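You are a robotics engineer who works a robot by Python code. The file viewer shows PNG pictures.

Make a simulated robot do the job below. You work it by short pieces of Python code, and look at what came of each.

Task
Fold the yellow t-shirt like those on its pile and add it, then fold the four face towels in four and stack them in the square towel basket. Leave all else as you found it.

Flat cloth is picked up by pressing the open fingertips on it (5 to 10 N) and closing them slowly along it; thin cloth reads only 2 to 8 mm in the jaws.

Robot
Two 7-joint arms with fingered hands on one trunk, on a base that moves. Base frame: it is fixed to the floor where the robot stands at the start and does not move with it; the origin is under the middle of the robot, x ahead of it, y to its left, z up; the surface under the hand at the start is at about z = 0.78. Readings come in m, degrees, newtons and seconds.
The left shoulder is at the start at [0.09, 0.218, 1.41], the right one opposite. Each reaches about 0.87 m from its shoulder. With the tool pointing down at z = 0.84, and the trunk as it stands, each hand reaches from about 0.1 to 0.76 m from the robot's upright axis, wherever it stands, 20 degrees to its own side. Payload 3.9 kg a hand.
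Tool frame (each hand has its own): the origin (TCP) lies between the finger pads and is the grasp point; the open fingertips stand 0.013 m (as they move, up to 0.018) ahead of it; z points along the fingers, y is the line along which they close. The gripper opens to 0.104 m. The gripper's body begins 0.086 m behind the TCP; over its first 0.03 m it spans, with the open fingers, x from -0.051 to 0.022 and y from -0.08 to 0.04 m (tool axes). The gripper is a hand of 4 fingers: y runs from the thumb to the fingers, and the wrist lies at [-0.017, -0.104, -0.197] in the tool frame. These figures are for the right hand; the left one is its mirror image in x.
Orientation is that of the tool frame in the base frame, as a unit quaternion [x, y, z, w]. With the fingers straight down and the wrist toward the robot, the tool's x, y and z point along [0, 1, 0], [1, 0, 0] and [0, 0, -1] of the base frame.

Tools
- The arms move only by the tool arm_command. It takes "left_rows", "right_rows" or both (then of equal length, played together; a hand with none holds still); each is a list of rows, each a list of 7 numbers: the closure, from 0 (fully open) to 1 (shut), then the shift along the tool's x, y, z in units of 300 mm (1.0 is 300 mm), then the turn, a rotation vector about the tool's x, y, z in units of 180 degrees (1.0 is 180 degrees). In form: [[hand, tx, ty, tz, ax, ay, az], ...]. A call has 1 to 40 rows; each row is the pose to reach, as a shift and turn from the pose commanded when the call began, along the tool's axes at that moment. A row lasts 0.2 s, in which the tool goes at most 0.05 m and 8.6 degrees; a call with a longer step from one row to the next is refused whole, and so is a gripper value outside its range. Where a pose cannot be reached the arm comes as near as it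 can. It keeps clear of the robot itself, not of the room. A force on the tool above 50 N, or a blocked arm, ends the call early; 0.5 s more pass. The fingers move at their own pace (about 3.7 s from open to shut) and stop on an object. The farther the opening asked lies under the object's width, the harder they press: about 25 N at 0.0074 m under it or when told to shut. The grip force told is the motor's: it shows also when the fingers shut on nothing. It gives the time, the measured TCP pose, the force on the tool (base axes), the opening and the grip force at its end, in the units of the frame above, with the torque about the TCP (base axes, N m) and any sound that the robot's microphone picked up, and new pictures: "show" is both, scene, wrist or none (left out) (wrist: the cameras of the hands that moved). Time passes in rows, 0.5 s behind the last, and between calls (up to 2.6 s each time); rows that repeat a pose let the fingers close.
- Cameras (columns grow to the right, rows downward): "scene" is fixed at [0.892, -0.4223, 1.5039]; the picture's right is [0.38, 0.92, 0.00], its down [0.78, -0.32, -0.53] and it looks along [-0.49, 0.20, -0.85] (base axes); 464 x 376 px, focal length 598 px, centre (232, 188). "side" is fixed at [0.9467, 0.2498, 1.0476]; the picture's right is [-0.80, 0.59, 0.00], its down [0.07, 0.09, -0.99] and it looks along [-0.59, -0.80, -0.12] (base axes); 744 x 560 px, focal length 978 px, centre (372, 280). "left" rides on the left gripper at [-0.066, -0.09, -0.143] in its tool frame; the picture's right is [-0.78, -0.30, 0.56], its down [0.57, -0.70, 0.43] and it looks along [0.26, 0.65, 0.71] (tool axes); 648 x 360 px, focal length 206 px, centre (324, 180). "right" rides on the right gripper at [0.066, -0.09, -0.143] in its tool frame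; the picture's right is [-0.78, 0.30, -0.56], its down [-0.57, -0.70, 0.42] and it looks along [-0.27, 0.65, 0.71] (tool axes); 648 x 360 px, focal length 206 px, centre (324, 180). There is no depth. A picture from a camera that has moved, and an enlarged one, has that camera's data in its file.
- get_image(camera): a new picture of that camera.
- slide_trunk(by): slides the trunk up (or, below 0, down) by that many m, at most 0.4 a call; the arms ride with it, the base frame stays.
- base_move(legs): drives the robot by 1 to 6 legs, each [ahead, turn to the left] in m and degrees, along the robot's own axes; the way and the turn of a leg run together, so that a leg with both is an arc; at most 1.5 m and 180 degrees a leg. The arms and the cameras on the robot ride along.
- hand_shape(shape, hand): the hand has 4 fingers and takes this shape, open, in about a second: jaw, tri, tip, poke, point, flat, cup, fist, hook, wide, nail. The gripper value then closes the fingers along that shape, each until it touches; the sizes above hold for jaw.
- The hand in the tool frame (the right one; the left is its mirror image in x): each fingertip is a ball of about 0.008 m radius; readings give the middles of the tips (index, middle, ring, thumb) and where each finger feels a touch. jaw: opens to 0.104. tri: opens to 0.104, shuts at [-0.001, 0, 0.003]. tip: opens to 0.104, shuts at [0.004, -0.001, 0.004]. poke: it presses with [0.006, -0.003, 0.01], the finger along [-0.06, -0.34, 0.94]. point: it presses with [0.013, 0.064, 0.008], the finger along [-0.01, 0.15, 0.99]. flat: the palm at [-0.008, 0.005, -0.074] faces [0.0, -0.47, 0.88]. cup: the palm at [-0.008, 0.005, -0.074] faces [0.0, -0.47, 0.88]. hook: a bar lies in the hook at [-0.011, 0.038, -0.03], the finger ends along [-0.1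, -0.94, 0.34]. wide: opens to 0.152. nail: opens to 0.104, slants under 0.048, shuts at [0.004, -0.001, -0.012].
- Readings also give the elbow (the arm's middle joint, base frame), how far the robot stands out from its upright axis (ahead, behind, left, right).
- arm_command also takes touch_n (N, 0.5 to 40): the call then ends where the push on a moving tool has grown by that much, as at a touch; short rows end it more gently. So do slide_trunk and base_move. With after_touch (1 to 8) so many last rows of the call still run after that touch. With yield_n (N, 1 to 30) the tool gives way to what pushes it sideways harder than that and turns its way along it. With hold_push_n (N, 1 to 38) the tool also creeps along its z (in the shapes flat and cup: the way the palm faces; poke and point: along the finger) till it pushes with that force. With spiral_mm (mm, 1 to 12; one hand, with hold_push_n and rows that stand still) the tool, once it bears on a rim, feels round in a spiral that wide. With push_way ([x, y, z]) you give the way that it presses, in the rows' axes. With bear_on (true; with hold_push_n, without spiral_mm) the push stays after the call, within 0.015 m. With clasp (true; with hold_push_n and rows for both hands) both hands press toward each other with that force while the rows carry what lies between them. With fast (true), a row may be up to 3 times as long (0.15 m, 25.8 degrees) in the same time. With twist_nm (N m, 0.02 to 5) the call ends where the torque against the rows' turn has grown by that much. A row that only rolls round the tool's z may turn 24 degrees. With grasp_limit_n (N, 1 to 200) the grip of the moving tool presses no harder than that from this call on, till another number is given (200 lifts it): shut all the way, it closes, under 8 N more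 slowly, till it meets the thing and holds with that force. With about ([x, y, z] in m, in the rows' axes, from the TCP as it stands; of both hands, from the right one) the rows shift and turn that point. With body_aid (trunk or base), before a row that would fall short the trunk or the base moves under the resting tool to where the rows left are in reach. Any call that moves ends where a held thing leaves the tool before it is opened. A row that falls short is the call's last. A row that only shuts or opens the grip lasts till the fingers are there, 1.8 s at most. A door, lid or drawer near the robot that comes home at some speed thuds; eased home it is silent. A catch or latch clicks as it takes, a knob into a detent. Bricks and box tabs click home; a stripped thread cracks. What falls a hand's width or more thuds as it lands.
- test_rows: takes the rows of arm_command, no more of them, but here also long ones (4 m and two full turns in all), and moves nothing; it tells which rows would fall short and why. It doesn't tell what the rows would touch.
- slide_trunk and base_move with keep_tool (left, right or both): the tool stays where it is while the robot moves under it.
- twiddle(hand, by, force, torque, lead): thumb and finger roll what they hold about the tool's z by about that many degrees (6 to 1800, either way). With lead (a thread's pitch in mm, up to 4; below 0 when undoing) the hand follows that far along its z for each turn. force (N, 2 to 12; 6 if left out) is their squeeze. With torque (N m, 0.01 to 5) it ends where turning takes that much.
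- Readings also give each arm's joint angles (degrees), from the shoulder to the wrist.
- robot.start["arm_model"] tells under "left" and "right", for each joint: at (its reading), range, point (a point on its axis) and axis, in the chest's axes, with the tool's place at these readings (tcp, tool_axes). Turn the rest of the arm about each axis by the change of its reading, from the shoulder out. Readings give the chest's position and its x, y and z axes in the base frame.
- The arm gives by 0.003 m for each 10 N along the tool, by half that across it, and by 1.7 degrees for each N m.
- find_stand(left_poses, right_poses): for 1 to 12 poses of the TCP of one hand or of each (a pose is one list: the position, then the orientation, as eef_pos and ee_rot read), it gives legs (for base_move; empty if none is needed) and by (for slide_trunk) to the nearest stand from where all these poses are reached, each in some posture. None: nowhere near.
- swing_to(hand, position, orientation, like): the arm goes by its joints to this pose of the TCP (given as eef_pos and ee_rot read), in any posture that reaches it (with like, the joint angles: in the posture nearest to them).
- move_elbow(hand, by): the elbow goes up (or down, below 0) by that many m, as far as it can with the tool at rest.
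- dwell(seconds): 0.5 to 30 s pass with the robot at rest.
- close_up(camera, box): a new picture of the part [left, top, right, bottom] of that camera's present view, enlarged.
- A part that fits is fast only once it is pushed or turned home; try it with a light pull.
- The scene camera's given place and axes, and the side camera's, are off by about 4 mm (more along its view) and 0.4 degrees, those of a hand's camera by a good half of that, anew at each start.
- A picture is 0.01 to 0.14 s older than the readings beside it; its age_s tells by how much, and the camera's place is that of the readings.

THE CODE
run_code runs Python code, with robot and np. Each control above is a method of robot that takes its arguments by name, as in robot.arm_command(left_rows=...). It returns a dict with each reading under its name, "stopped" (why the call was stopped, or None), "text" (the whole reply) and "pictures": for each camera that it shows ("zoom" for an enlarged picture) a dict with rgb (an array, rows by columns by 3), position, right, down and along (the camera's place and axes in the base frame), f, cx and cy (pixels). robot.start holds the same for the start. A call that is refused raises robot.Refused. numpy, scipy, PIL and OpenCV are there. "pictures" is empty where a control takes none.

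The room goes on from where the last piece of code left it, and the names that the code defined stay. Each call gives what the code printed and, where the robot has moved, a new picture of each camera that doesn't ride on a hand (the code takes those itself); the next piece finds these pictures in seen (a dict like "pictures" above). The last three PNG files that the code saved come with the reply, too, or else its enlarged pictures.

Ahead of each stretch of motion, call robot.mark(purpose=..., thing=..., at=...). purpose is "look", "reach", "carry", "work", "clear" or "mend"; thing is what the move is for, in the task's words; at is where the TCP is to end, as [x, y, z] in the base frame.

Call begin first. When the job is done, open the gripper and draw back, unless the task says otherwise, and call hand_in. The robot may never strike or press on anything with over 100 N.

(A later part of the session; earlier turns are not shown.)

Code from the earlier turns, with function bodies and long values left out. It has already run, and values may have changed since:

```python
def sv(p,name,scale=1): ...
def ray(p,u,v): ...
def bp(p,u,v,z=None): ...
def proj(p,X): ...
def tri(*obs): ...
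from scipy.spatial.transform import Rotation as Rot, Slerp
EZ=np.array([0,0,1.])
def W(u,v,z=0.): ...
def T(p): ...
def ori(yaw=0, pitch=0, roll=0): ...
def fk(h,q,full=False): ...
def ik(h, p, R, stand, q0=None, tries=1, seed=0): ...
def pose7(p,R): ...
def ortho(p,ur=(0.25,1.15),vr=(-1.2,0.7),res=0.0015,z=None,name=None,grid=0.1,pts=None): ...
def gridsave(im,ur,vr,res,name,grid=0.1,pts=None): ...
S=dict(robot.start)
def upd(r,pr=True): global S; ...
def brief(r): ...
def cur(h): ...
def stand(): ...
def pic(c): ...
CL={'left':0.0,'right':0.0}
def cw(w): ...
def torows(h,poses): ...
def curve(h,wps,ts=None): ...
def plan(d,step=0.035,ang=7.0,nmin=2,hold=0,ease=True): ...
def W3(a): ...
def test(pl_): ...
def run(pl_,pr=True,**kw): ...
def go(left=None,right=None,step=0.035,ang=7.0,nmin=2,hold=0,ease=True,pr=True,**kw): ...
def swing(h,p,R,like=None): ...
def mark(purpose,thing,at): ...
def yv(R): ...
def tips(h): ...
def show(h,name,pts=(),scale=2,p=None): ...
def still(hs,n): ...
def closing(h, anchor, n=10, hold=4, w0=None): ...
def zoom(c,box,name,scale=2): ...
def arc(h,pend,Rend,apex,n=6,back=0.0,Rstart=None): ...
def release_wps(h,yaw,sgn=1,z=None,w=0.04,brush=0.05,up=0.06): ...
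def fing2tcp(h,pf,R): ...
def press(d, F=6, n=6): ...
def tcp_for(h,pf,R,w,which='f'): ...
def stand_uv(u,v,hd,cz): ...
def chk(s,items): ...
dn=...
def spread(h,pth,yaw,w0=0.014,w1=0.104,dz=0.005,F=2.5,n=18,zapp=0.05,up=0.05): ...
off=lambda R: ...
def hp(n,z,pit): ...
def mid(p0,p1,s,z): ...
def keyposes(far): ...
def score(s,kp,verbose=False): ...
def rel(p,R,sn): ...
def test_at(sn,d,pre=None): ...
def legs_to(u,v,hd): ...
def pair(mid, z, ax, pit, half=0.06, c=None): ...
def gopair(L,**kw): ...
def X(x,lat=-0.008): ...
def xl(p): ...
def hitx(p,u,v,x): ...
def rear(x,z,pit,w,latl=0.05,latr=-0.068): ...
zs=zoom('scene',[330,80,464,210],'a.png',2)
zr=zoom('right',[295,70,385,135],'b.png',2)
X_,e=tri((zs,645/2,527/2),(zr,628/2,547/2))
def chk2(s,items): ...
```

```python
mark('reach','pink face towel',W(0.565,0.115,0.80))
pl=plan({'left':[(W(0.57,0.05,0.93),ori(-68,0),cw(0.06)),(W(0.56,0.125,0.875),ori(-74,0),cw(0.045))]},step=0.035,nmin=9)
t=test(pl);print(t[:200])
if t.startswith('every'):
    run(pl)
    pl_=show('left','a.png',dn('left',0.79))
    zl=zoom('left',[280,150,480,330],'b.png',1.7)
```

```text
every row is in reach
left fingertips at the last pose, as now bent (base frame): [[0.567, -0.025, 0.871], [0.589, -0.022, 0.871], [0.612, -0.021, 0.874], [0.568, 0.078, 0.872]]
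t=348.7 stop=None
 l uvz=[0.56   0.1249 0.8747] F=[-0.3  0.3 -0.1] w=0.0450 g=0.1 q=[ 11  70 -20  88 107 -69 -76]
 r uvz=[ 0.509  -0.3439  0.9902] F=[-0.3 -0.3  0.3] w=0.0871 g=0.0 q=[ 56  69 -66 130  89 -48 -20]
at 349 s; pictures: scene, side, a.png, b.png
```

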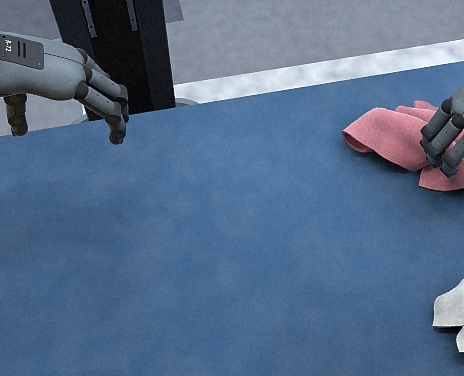

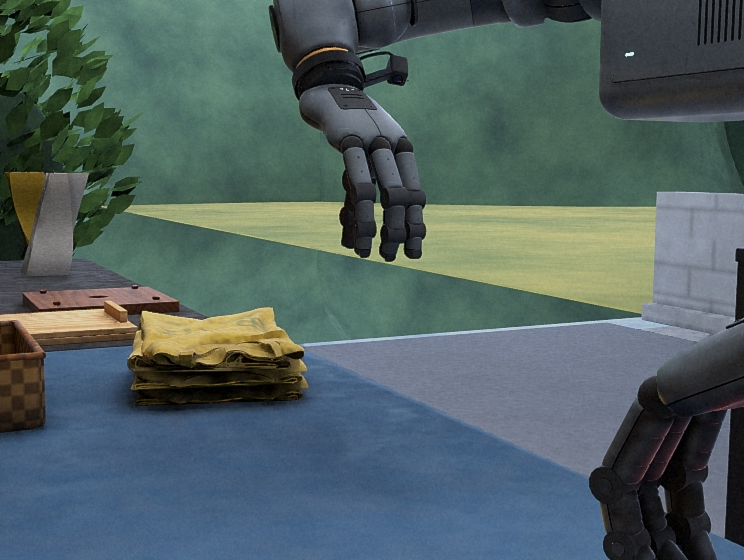

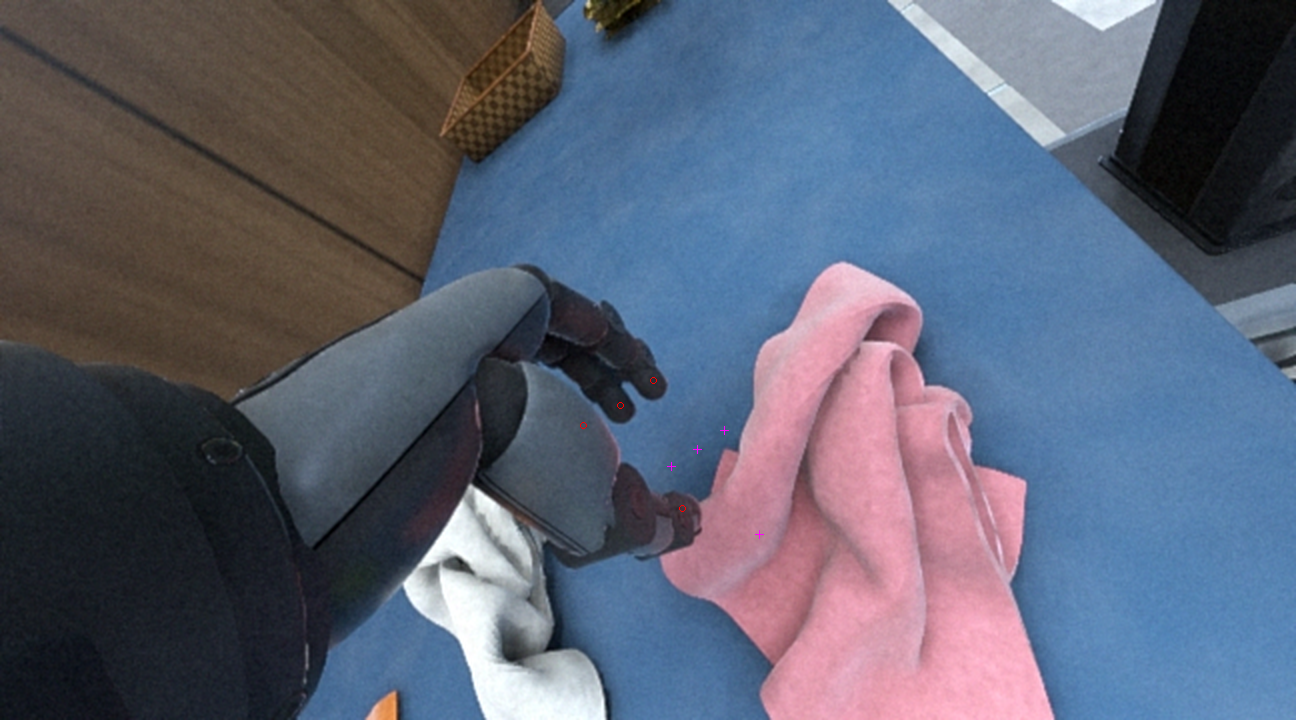

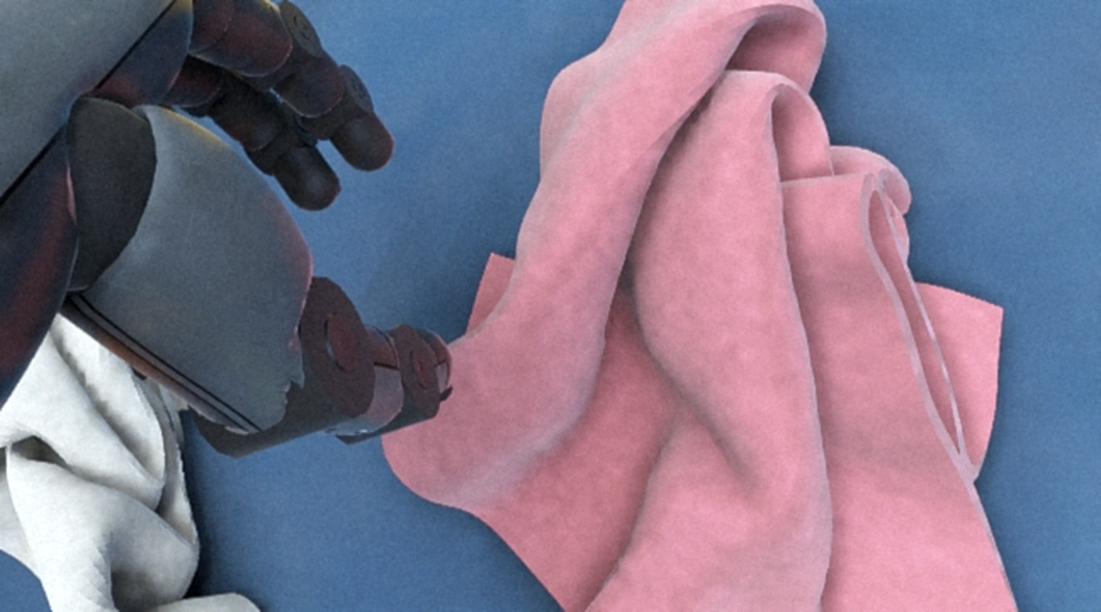

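```python
X_,e=tri((zs,665/2,610/2),(zl,493/1.7,253/1.7));print(np.round(T(X_),3),e)
X_,e=tri((zr,687/2,603/2),(zl,493/1.7,253/1.7));print(np.round(T(X_),3),e)
X_,e=tri((zr,896/2,470/2),(zl,385/1.7,450/1.7));print('ridge end',np.round(T(X_),3),e)
X_,e=tri((zr,360/2,210/2),(zl,1002/1.7,308/1.7));print('corner2',np.round(T(X_),3),e)
X_,e=tri((zs,640/2,122/2),(zl,868/1.7,175/1.7));print('?',np.round(T(X_),3),e)
ortho(pl_,(0.36,0.7),(-0.02,0.34),0.0005,0.795,'a.png',0.02);
```

```text
[0.562 0.1   0.783] [array([3.2, 1.6]), array([ 1.3, -2.2])]
[0.566 0.104 0.792] [array([-11.5,  -4.4]), array([-11. ,   1.7])]
ridge end [0.597 0.166 0.827] [array([-12.5,  -2.4]), array([-14.2,   1.7])]
corner2 [0.439 0.153 0.794] [array([-5.6, -6.6]), array([-13.7,   1.9])]
? [0.449 0.126 0.83 ] [array([3.3, 3.1]), array([ 3.6, -4.6])]
at 349 s; pictures: a.png
```

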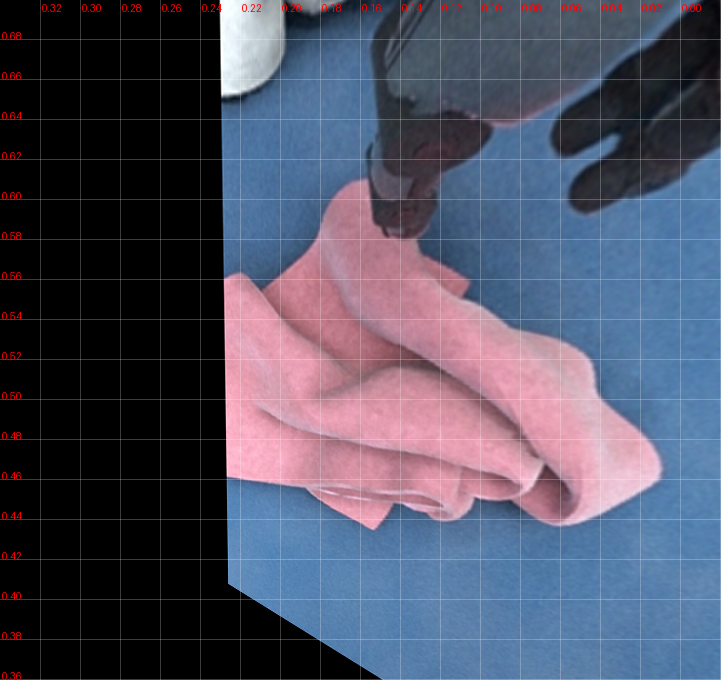

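```python
R=ori(-76,0);w0=0.032
p=tcp_for('left',W(0.560,0.109,0.795),R,w0,'f');print(T(p))
mark('reach','pink face towel',p)
go(left=[(p,R,cw(w0))],step=0.018,pr=False,touch_n=None) if False else go(left=[(p+0.004*EZ,R,cw(w0))],step=0.018)
run(still(['left'],6),hold_push_n=7)
if S['left_force'][2]<4.5: run(still(['left'],4),hold_push_n=7)
zoom('left',[250,130,450,310],'a.png',1.5)
run({'left':closing('left',0.5,10,3)},hold_push_n=7)
zoom('left',[250,130,450,310],'b.png',1.5)
zoom('scene',[364,120,464,220],'c.png',1.5);print(S['left_fingertips'])
```

```text
[0.55419387 0.1322871  0.798     ]
t=350.4 stop=None
 l uvz=[0.5545 0.1322 0.8025] F=[-0.4  0.1  0.1] w=0.0320 g=0.0 q=[ 13  62 -25  76 105 -68 -86]
 r uvz=[ 0.5091 -0.3437  0.9902] F=[-0.2 -0.2  0.1] w=0.0871 g=0.0 q=[ 56  69 -66 130  89 -48 -20]
t=351.8 stop=None
 l uvz=[0.5544 0.1319 0.7961] F=[-0.3  0.2  6.5] w=0.0310 g=0.1 q=[ 14  62 -25  75 104 -68 -87]
 r uvz=[ 0.5083 -0.3444  0.9902] F=[-0.3 -0.2  0.1] w=0.0871 g=0.0 q=[ 56  69 -66 130  89 -48 -20]
  off left [-0.     -0.0003 -0.0064] 0.4
t=355.4 stop=None
 l uvz=[0.5564 0.1256 0.7943] F=[-1.   2.4  7.2] w=0.0076 g=24.9 q=[ 14  61 -25  76 104 -67 -86]
 r uvz=[ 0.5083 -0.344   0.9904] F=[-0.2 -0.2  0.2] w=0.0871 g=0.0 q=[ 56  69 -66 130  89 -48 -20]
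[[-0.0082, 0.0115, 0.0033], [0.0099, 0.0118, 0.0022], [0.0293, 0.0066, 0.0011], [-0.0001, -0.006, 0.0008]]
at 355 s; pictures: scene, side, a.png, b.png, c.png
```

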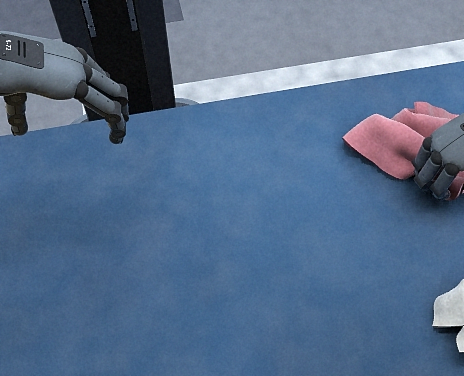

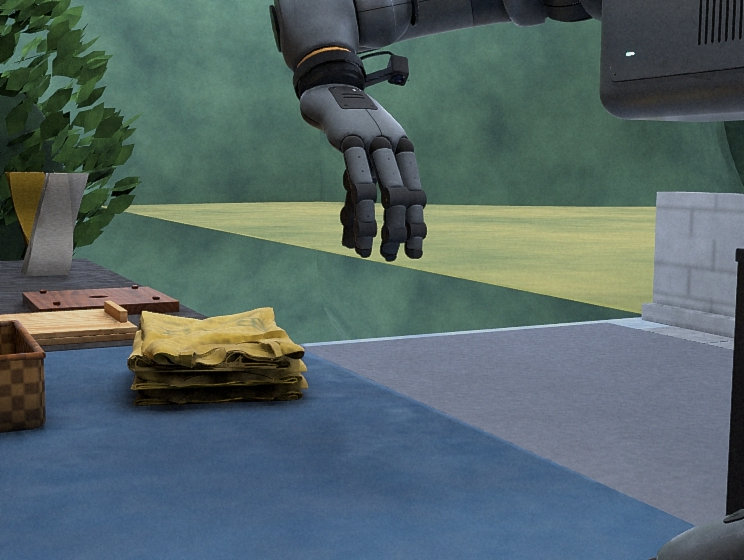

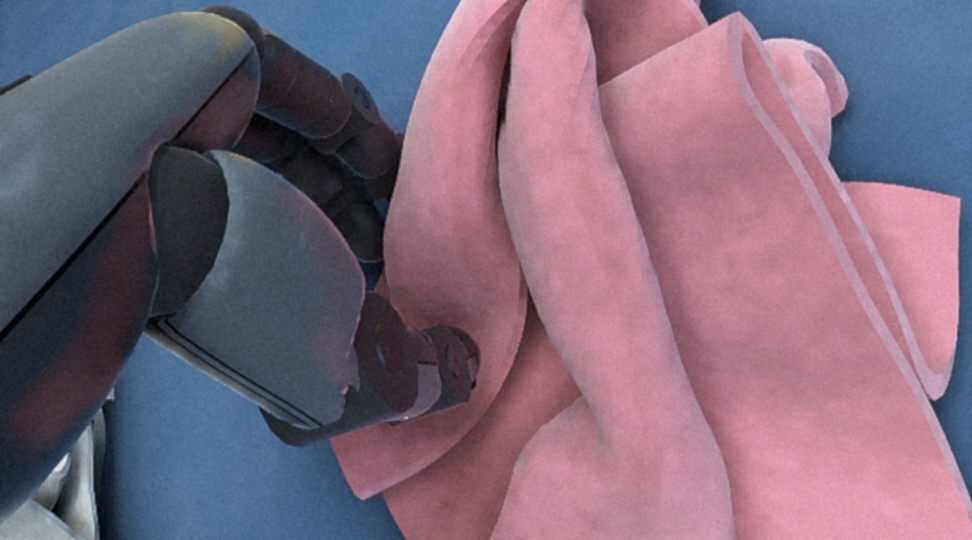

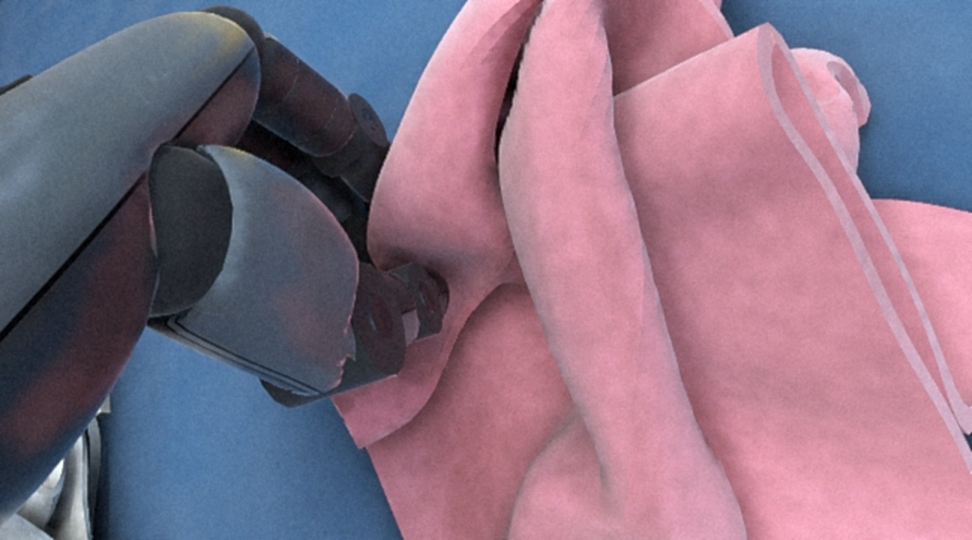

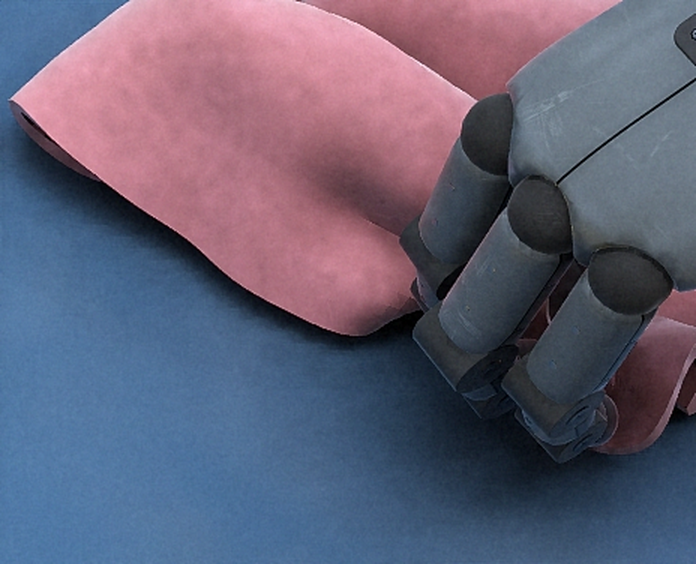

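```python
pL,RL=cur('left')
mark('carry','pink face towel',W(0.62,-0.12,1.17))
pl=plan({'left':[(W(0.57,0.11,0.88),ori(-70,0),None),(W(0.62,0.02,1.04),ori(-35,15,-10),None),(W(0.63,-0.10,1.17),ori(-5,30,-20),None)],
         'right':[(W(0.53,-0.38,0.985),ori(70,0,12),cw(0.08)),(W(0.56,-0.40,0.97),ori(35,0,40),cw(0.075)),(W(0.58,-0.38,0.95),ori(5,0,65),cw(0.07))]},step=0.033)
t=test(pl);print(len(pl['left']),t[:300])
if t.startswith('every'):
    run(pl)
    pl_=pic('left');pr=pic('right');sv(pl_,'a.png',2);sv(pr,'b.png',2)
```

```text
16 every row is in reach
left fingertips at the last pose, as now bent (base frame): [[0.612, -0.221, 1.17], [0.618, -0.204, 1.165], [0.622, -0.185, 1.159], [0.599, -0.208, 1.161]]
right fingertips at the last pose, as now bent (base frame): [[0.556, -0.471, 0.958], [0.556, -0.48, 0.938], [0.554, -0.49
t=359.2 stop=None
 l uvz=[ 0.6306 -0.1017  1.1655] F=[-0.3  0.3 -0.6] w=0.0047 g=24.9 q=[  4  71 -10 138  33 -42  62]
 r uvz=[ 0.5805 -0.38    0.9493] F=[-1.   0.5  0.6] w=0.0709 g=0.1 q=[ 27  72 -56 117 126  -5  10]
  off left [ 0.0006 -0.0017 -0.0045] 0.4
at 359 s; pictures: scene, side, a.png, b.png
```

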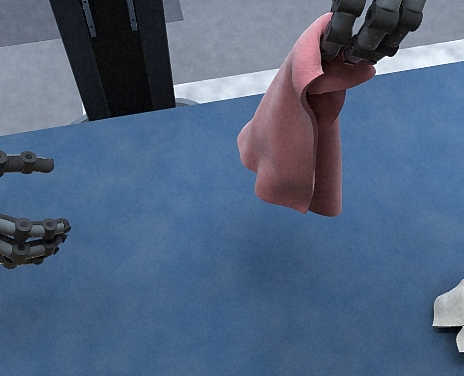

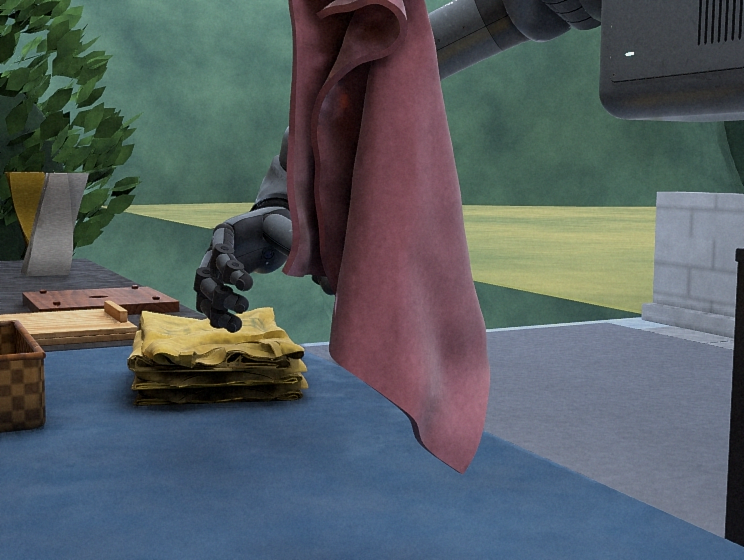

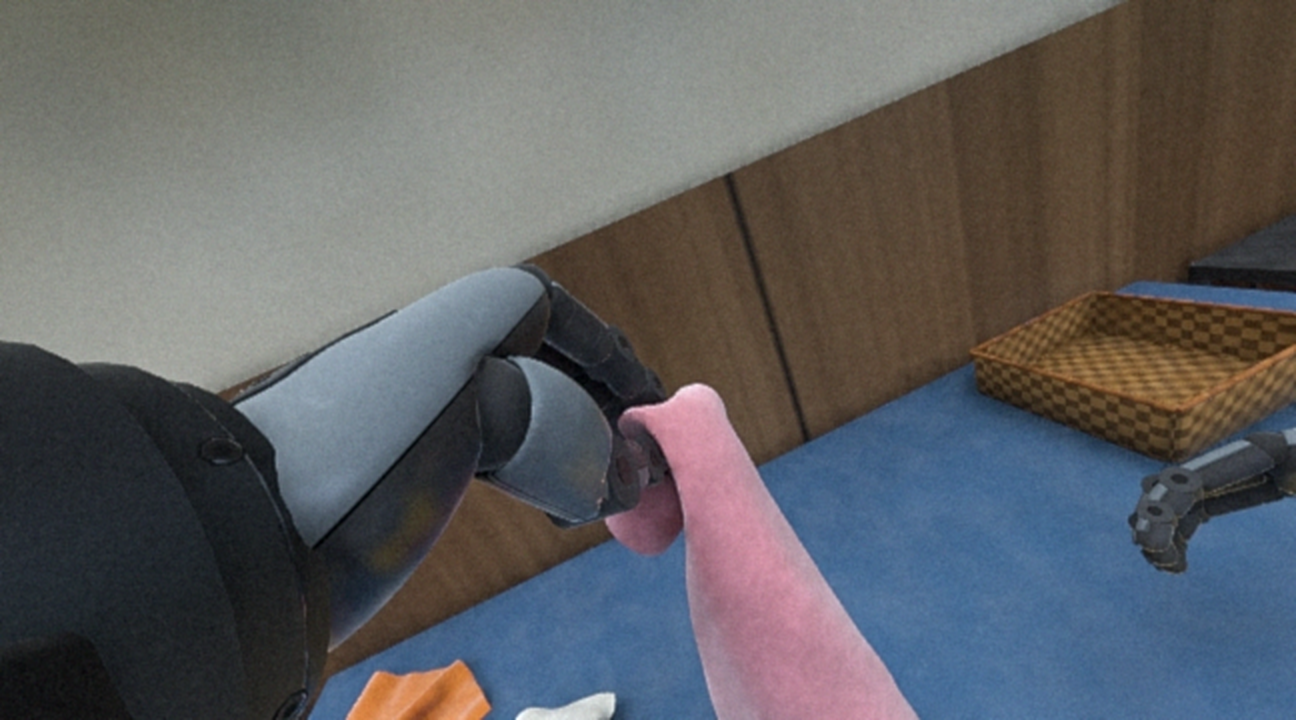

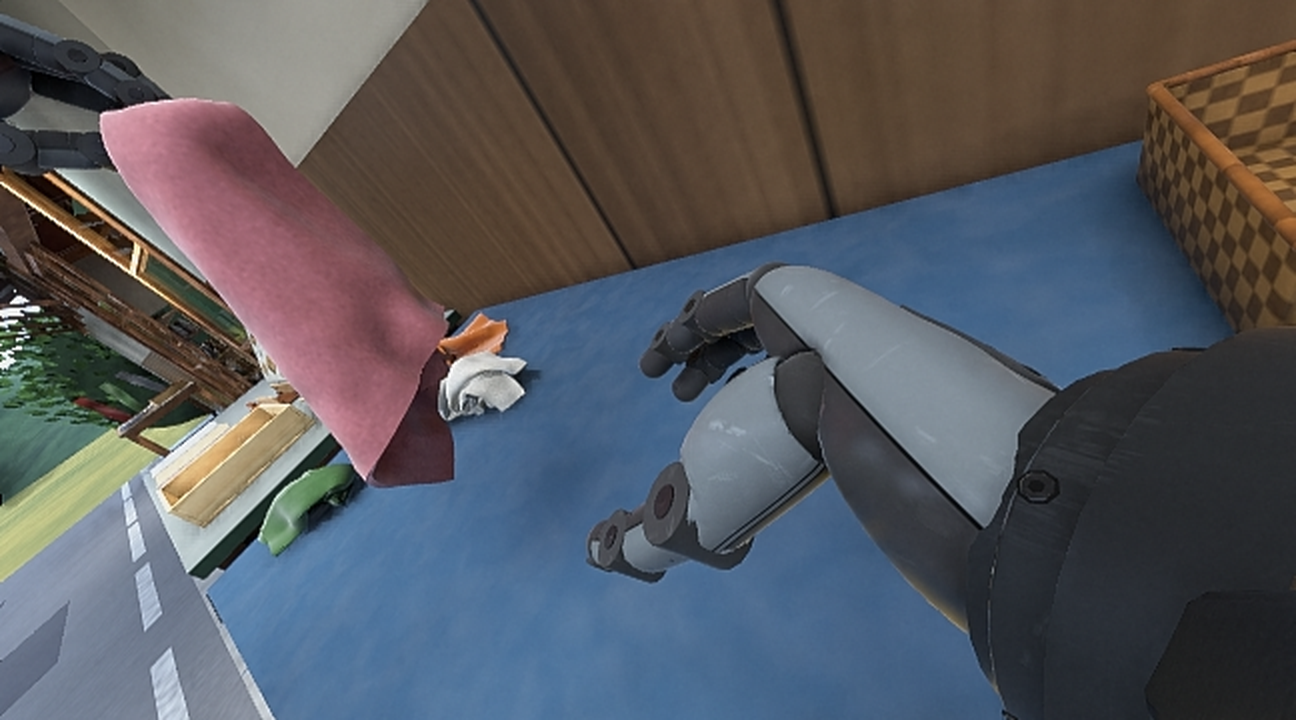

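```python
zs=zoom('scene',[200,0,440,230],'a.png',2.2)
zd=zoom('side',[230,0,530,490],'b.png',1.7)
zr=zoom('right',[20,30,260,260],'c.png',2)
```

```text
at 363 s; pictures: a.png, b.png, c.png
```

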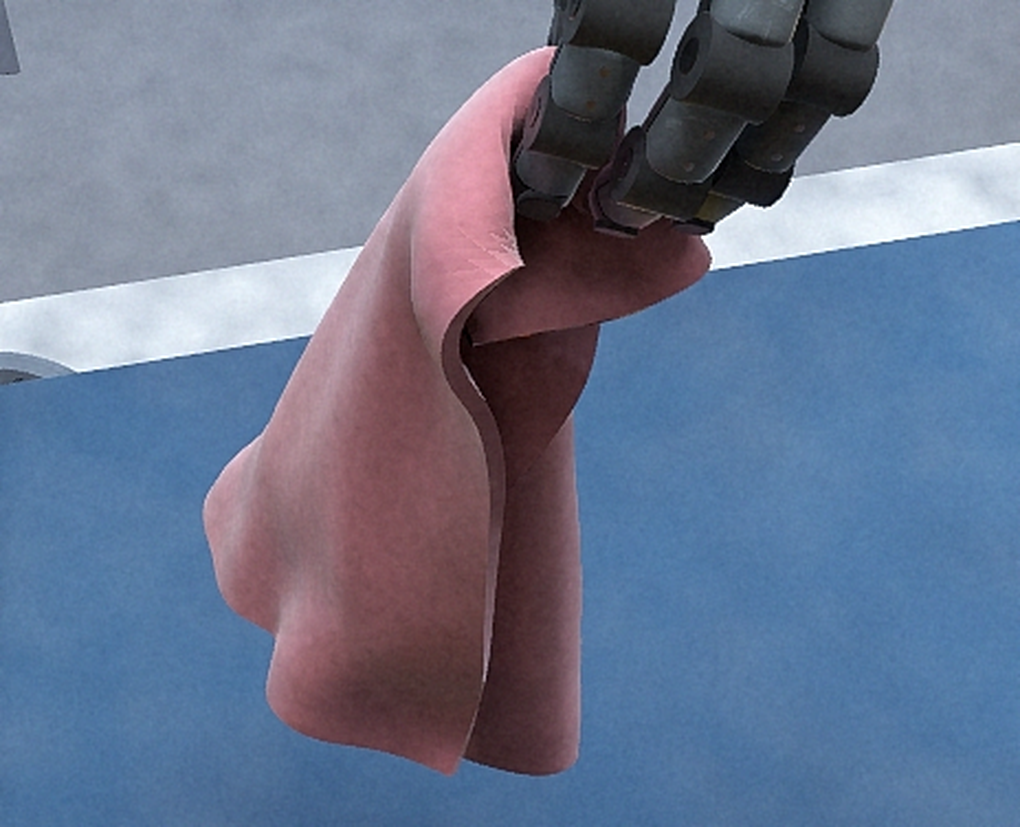

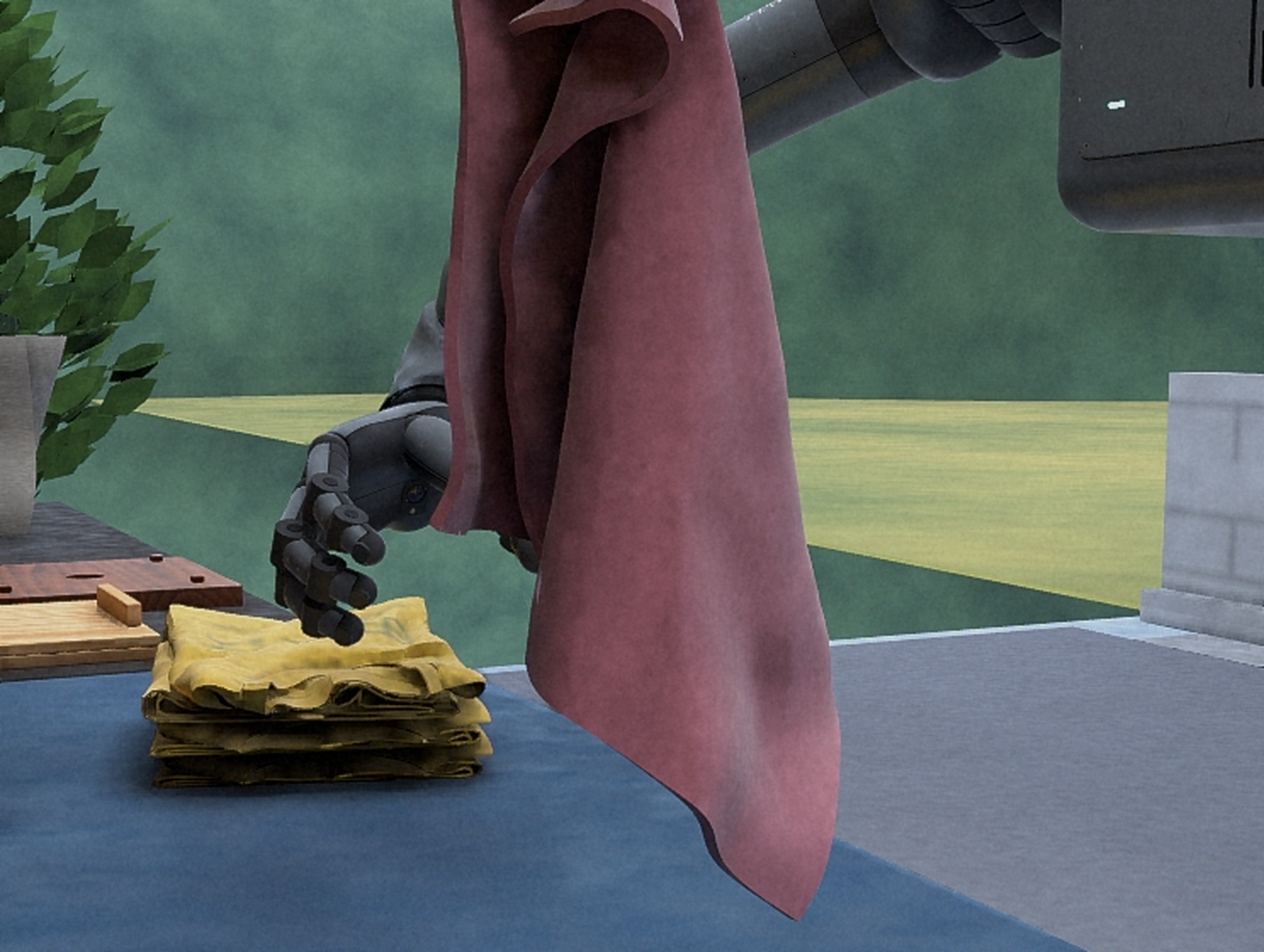

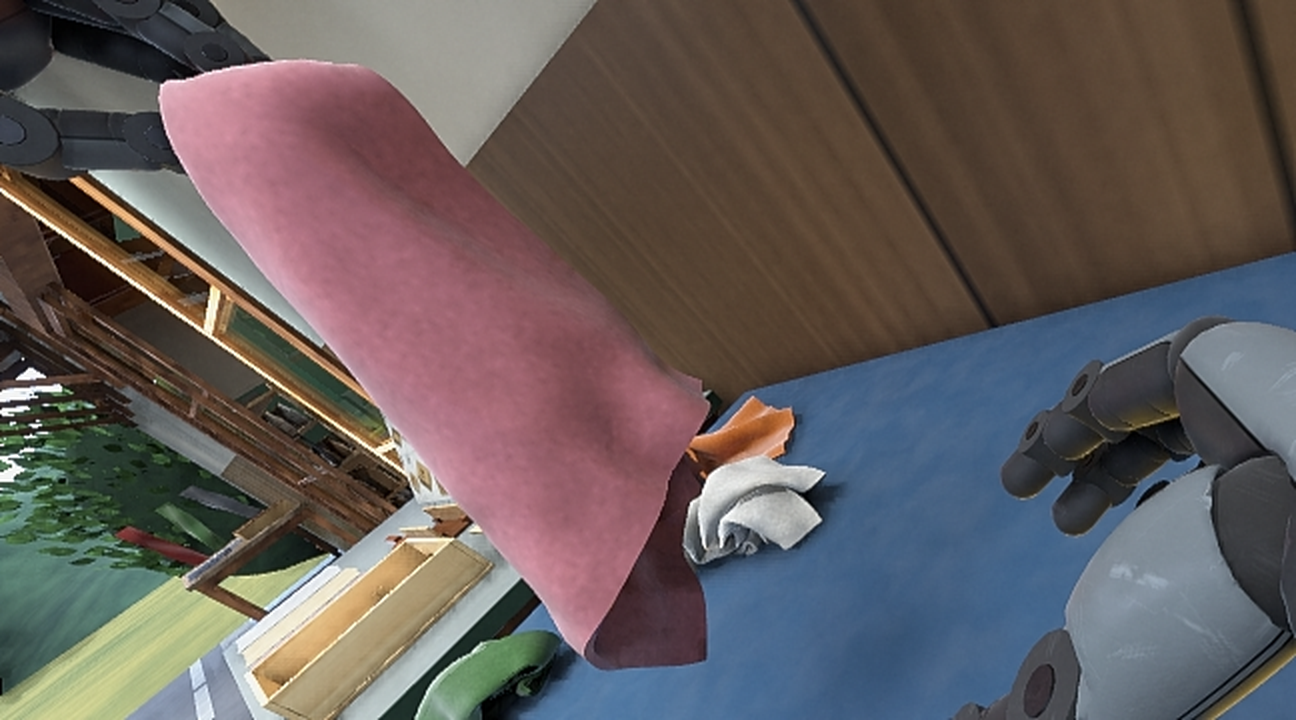

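```python
def t3(name,*obs):
    X_,e=tri(*[(p,u/s,v/s) for p,u,v,s in obs]);print(name,np.round(T(X_),3),[list(x) for x in e]);return X_
A1=t3('A',(zs,452,773,2.2),(zd,432,522,1.7),(zr,702,380,2))
B1=t3('bottom',(zd,797,918,1.7),(zr,705,660,2))
C1=t3('near pinch',(zs,470,345,2.2),(zd,512,25,1.7))
print(np.round(T(cur('left')[0]),3))
```

```text
A [ 0.685 -0.13   0.989] [[np.float64(-1.4), np.float64(7.5)], [np.float64(-4.2), np.float64(-5.9)], [np.float64(-3.9), np.float64(3.9)]]
bottom [ 0.583 -0.084  0.86 ] [[np.float64(-4.9), np.float64(2.1)], [np.float64(-2.4), np.float64(1.2)]]
near pinch [ 0.654 -0.132  1.137] [[np.float64(-0.4), np.float64(1.7)], [np.float64(1.2), np.float64(-1.1)]]
[ 0.631 -0.102  1.166]
at 363 s; pictures: none, as the robot has not moved
```

```python
def t3(name,*obs):
    X_,e=tri(*[(p,u/s,v/s) for p,u,v,s in obs]);print(name,np.round(T(X_),3),np.round(np.abs(e).max(),1));return X_
E1=t3('e1',(zd,720,865,1.7),(zr,705,598,2))
E2=t3('e2',(zd,838,760,1.7),(zr,600,668,2))
E3=t3('e1b',(zd,700,812,1.7),(zr,688,560,2))
n=np.cross(T(E1)-T(B1),T(E2)-T(B1));print(n/np.linalg.norm(n))
def epi(pa,uv,s,pb,sb,zs_=(0.85,0.88,0.91,0.94)):
    return [np.round(proj(pb,bp(pa,uv[0]/s,uv[1]/s,z))[0]*sb) for z in zs_]
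print(epi(zr,(600,668),2,zd,1.7)); print(epi(zr,(705,598),2,zd,1.7))
```

```text
e1 [ 0.613 -0.079  0.883] 4.4
e2 [ 0.553 -0.096  0.909] 6.9
e1b [ 0.627 -0.067  0.903] 5.8
[ 0.23669106 -0.96721244 -0.09207302]
[array([1131., 1109.]), array([982., 907.]), array([866., 749.]), array([772., 623.])]
[array([ 766., 1061.]), array([708., 880.]), array([662., 734.]), array([623., 615.])]
at 363 s; pictures: none, as the robot has not moved
```

```python
mark('reach','pink face towel',W(0.63,-0.245,0.91))
pl=plan({'left':[(W(0.68,-0.23,1.19),ori(22,30,-20),None)],'right':[(W(0.555,-0.345,0.93),ori(-42,0,72),cw(0.07))]},step=0.02,ang=5)
t=test(pl);print(len(pl['left']),t[:400])
if t.startswith('every'):
    run(pl)
    zd=zoom('side',[150,150,450,480],'b.png',1.5);pr=pic('right');sv(pr,'c.png',2)
```

```text
11 every row is in reach
left fingertips at the last pose, as now bent (base frame): [[0.643, -0.351, 1.195], [0.642, -0.332, 1.189], [0.634, -0.315, 1.182], [0.627, -0.342, 1.187]]
right fingertips at the last pose, as now bent (base frame): [[0.519, -0.465, 0.94], [0.514, -0.469, 0.919], [0.505, -0.476, 0.899], [0.462, -0.399, 0.929]]
t=366.3 stop=None
 l uvz=[ 0.6808 -0.2288  1.189 ] F=[-0.5  0.3 -0.5] w=0.0043 g=24.8 q=[ 45  39 -46 124  -3 -91  86]
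 r uvz=[ 0.5551 -0.3447  0.9307] F=[-1.4  0.1  0.6] w=0.0706 g=0.1 q=[ 27  56 -73 128 142  67  -6]
at 367 s; pictures: scene, side, b.png, c.png
```

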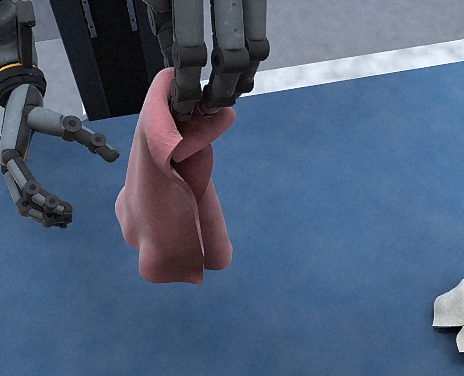

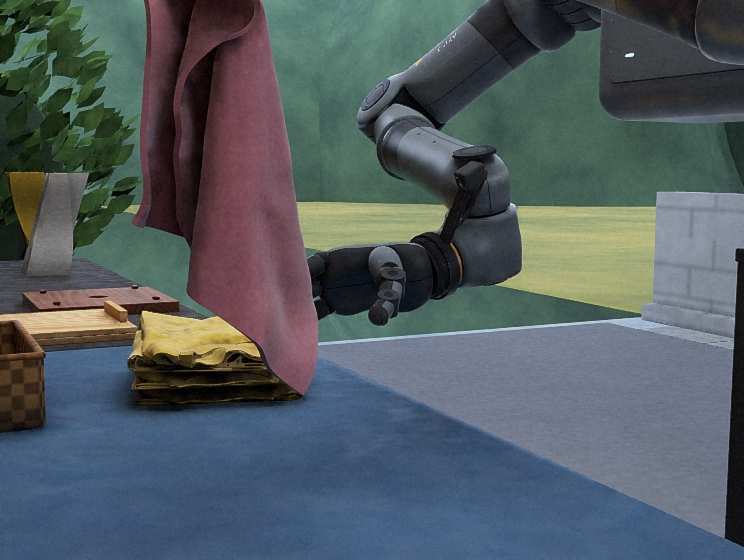

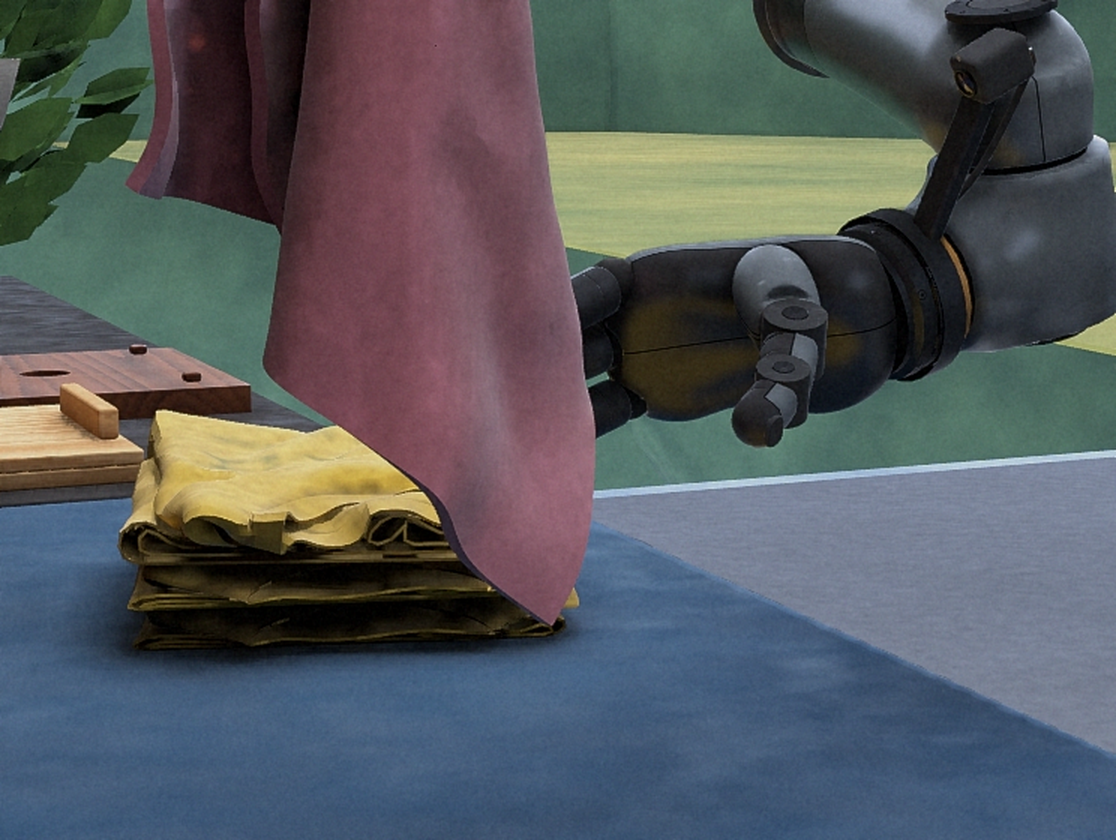

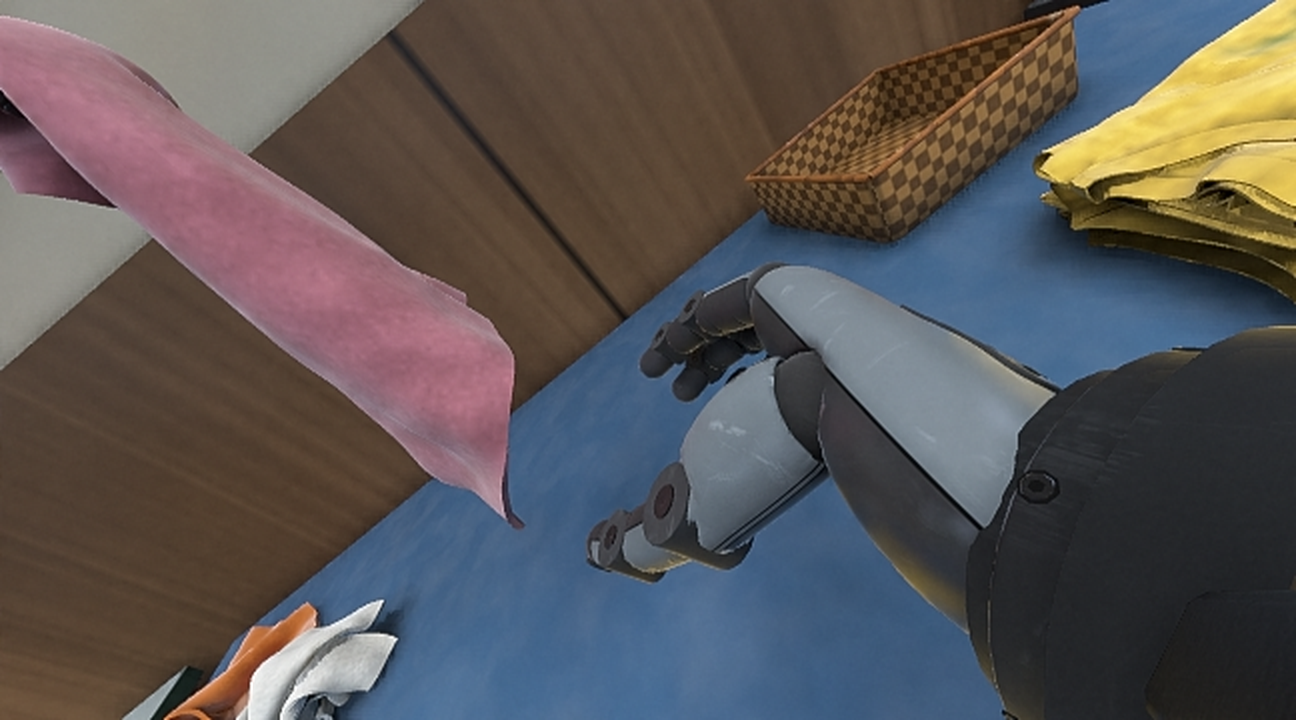

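```python
B1=t3('B',(zd,552,626,1.5),(pr,522,526,2))
E2=t3('e2',(zd,595,470,1.5),(pr,505,440,2))
RR=ori(-42,0,82)
p=B1+0.024*EZ+RR.apply([0,0,0.002])
mark('reach','pink face towel',p)
pl=plan({'right':[(p-RR.apply([0,0,0.05]),RR,None),(p,RR,cw(0.055))]},step=0.02)
t=test(pl);print(len(pl['right']),t[:400])
if t.startswith('every'):
    run(pl)
    zd=zoom('side',[200,250,440,450],'b.png',1.5);zoom('right',[200,130,420,330],'c.png',1.5)
```

```text
B [ 0.631 -0.233  0.883] 4.9
e2 [ 0.61  -0.272  0.932] 30.3
8 every row is in reach
right fingertips at the last pose, as now bent (base frame): [[0.613, -0.369, 0.917], [0.611, -0.371, 0.895], [0.605, -0.375, 0.874], [0.558, -0.302, 0.906]]
t=369.2 stop=None
 l uvz=[ 0.6807 -0.2287  1.1889] F=[-0.5  0.3 -0.5] w=0.0043 g=24.8 q=[ 44  39 -46 124  -3 -91  86]
 r uvz=[ 0.6328 -0.2325  0.9057] F=[-1.5  0.2  0.9] w=0.0511 g=0.0 q=[ 32  29 -72 100 132  63   1]
at 370 s; pictures: scene, side, b.png, c.png
```

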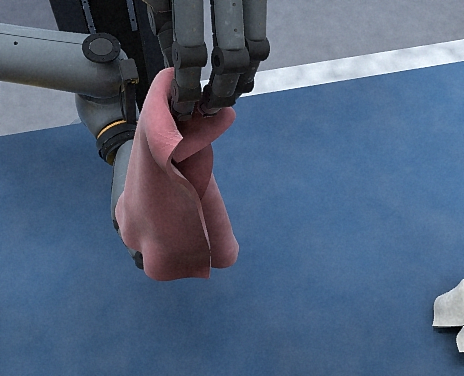

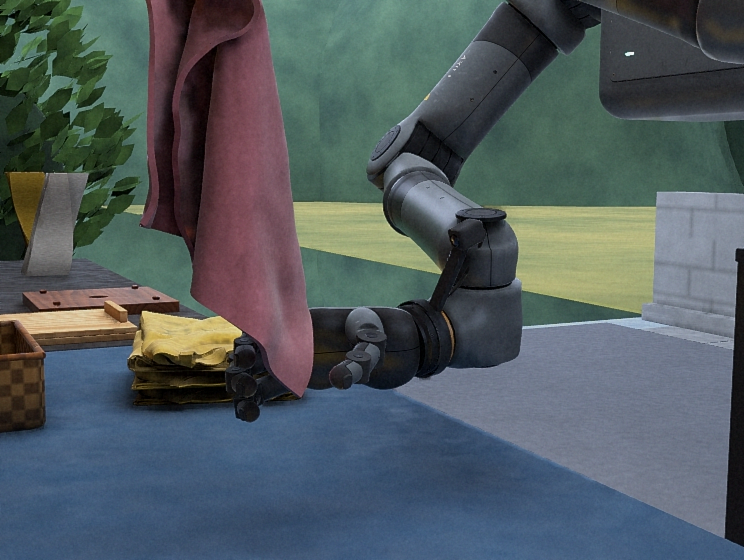

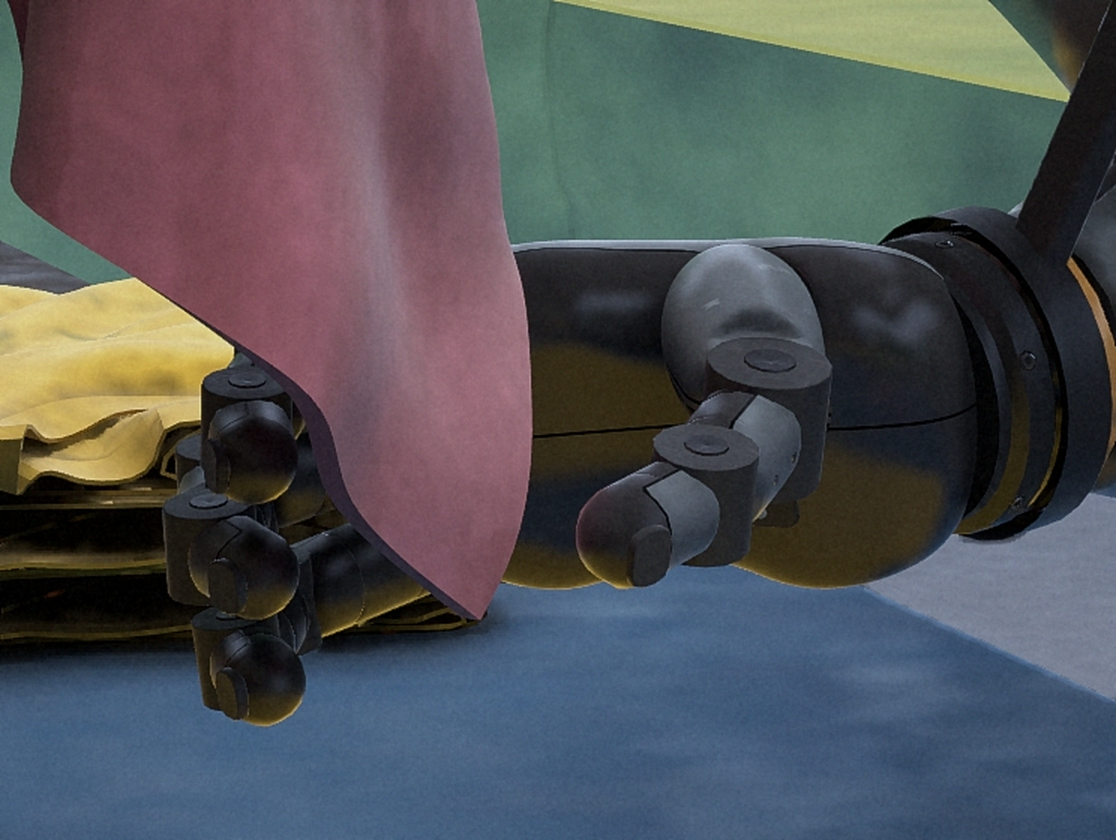

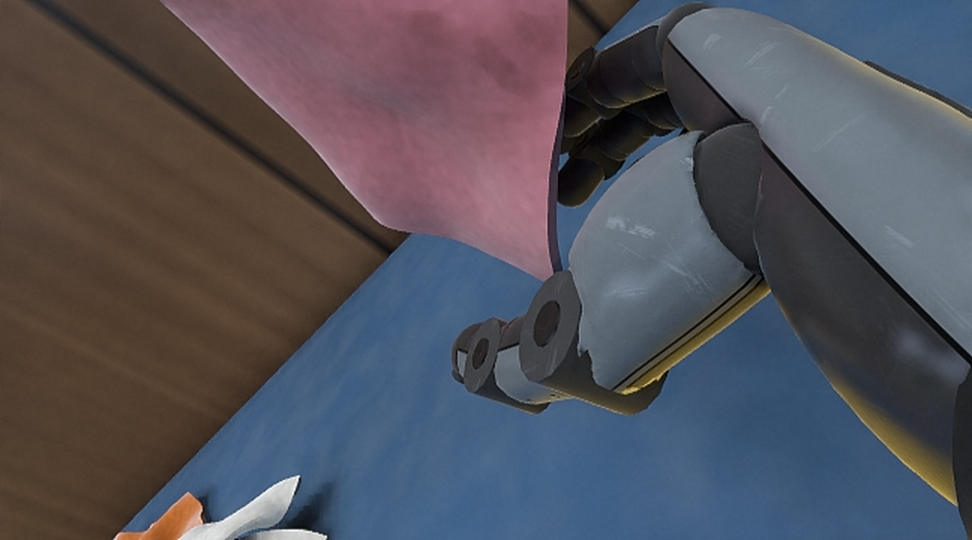

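```python
def shut(h,n=None,hold=2):
    p,R=cur(h);c0=CL[h];n=n or max(3,int((1-c0)*19))
    return run({h:[(p,R,c0+(1-c0)*i/n) for i in range(1,n+1)]+[(p,R,1.0)]*hold})
shut('right')
mark('work','pink face towel',W(0.66,-0.42,1.19))
pl=plan({'left':[(W(0.68,-0.15,1.15),ori(15,22,-30),None),(W(0.67,-0.125,1.07),ori(5,12,-45),None),(W(0.65,-0.26,0.98),ori(0,0,-65),None)],
         'right':[(W(0.64,-0.32,0.96),ori(-28,5,60),None),(W(0.65,-0.38,1.06),ori(-12,12,35),None),(W(0.66,-0.42,1.19),ori(0,22,5),None)]},step=0.03)
t=test(pl);print(len(pl['right']),t[:400])
if t.startswith('every'):
    run(pl)
    zoom('right',[200,130,420,330],'c.png',1.5)
```

```text
t=374.9 stop=None
 l uvz=[ 0.6808 -0.2286  1.189 ] F=[-0.5  0.3 -0.8] w=0.0043 g=25.4 q=[ 44  39 -46 124  -3 -91  86]
 r uvz=[ 0.6327 -0.2326  0.9059] F=[-1.5  0.2  0.7] w=0.0050 g=25.3 q=[ 32  29 -72 100 132  63   1]
15 right hand would fall short: row 5, 6, 7, 8, 9, 10, 11, 12, 13, 14, 15 (row 5: joint 5 at its end (1 is at the shoulder); short by 0.024 m and 6.0 degrees; another posture of the arm reaches the last pose; with body_aid the robot looks for a place from which the rows are in reach)
left fingertips at the last pose, as now bent (base frame): [[0.604, -0.378, 0.986], [0.607, -0.371, 0.969], [0.602, -
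at 375 s; pictures: scene, side
```

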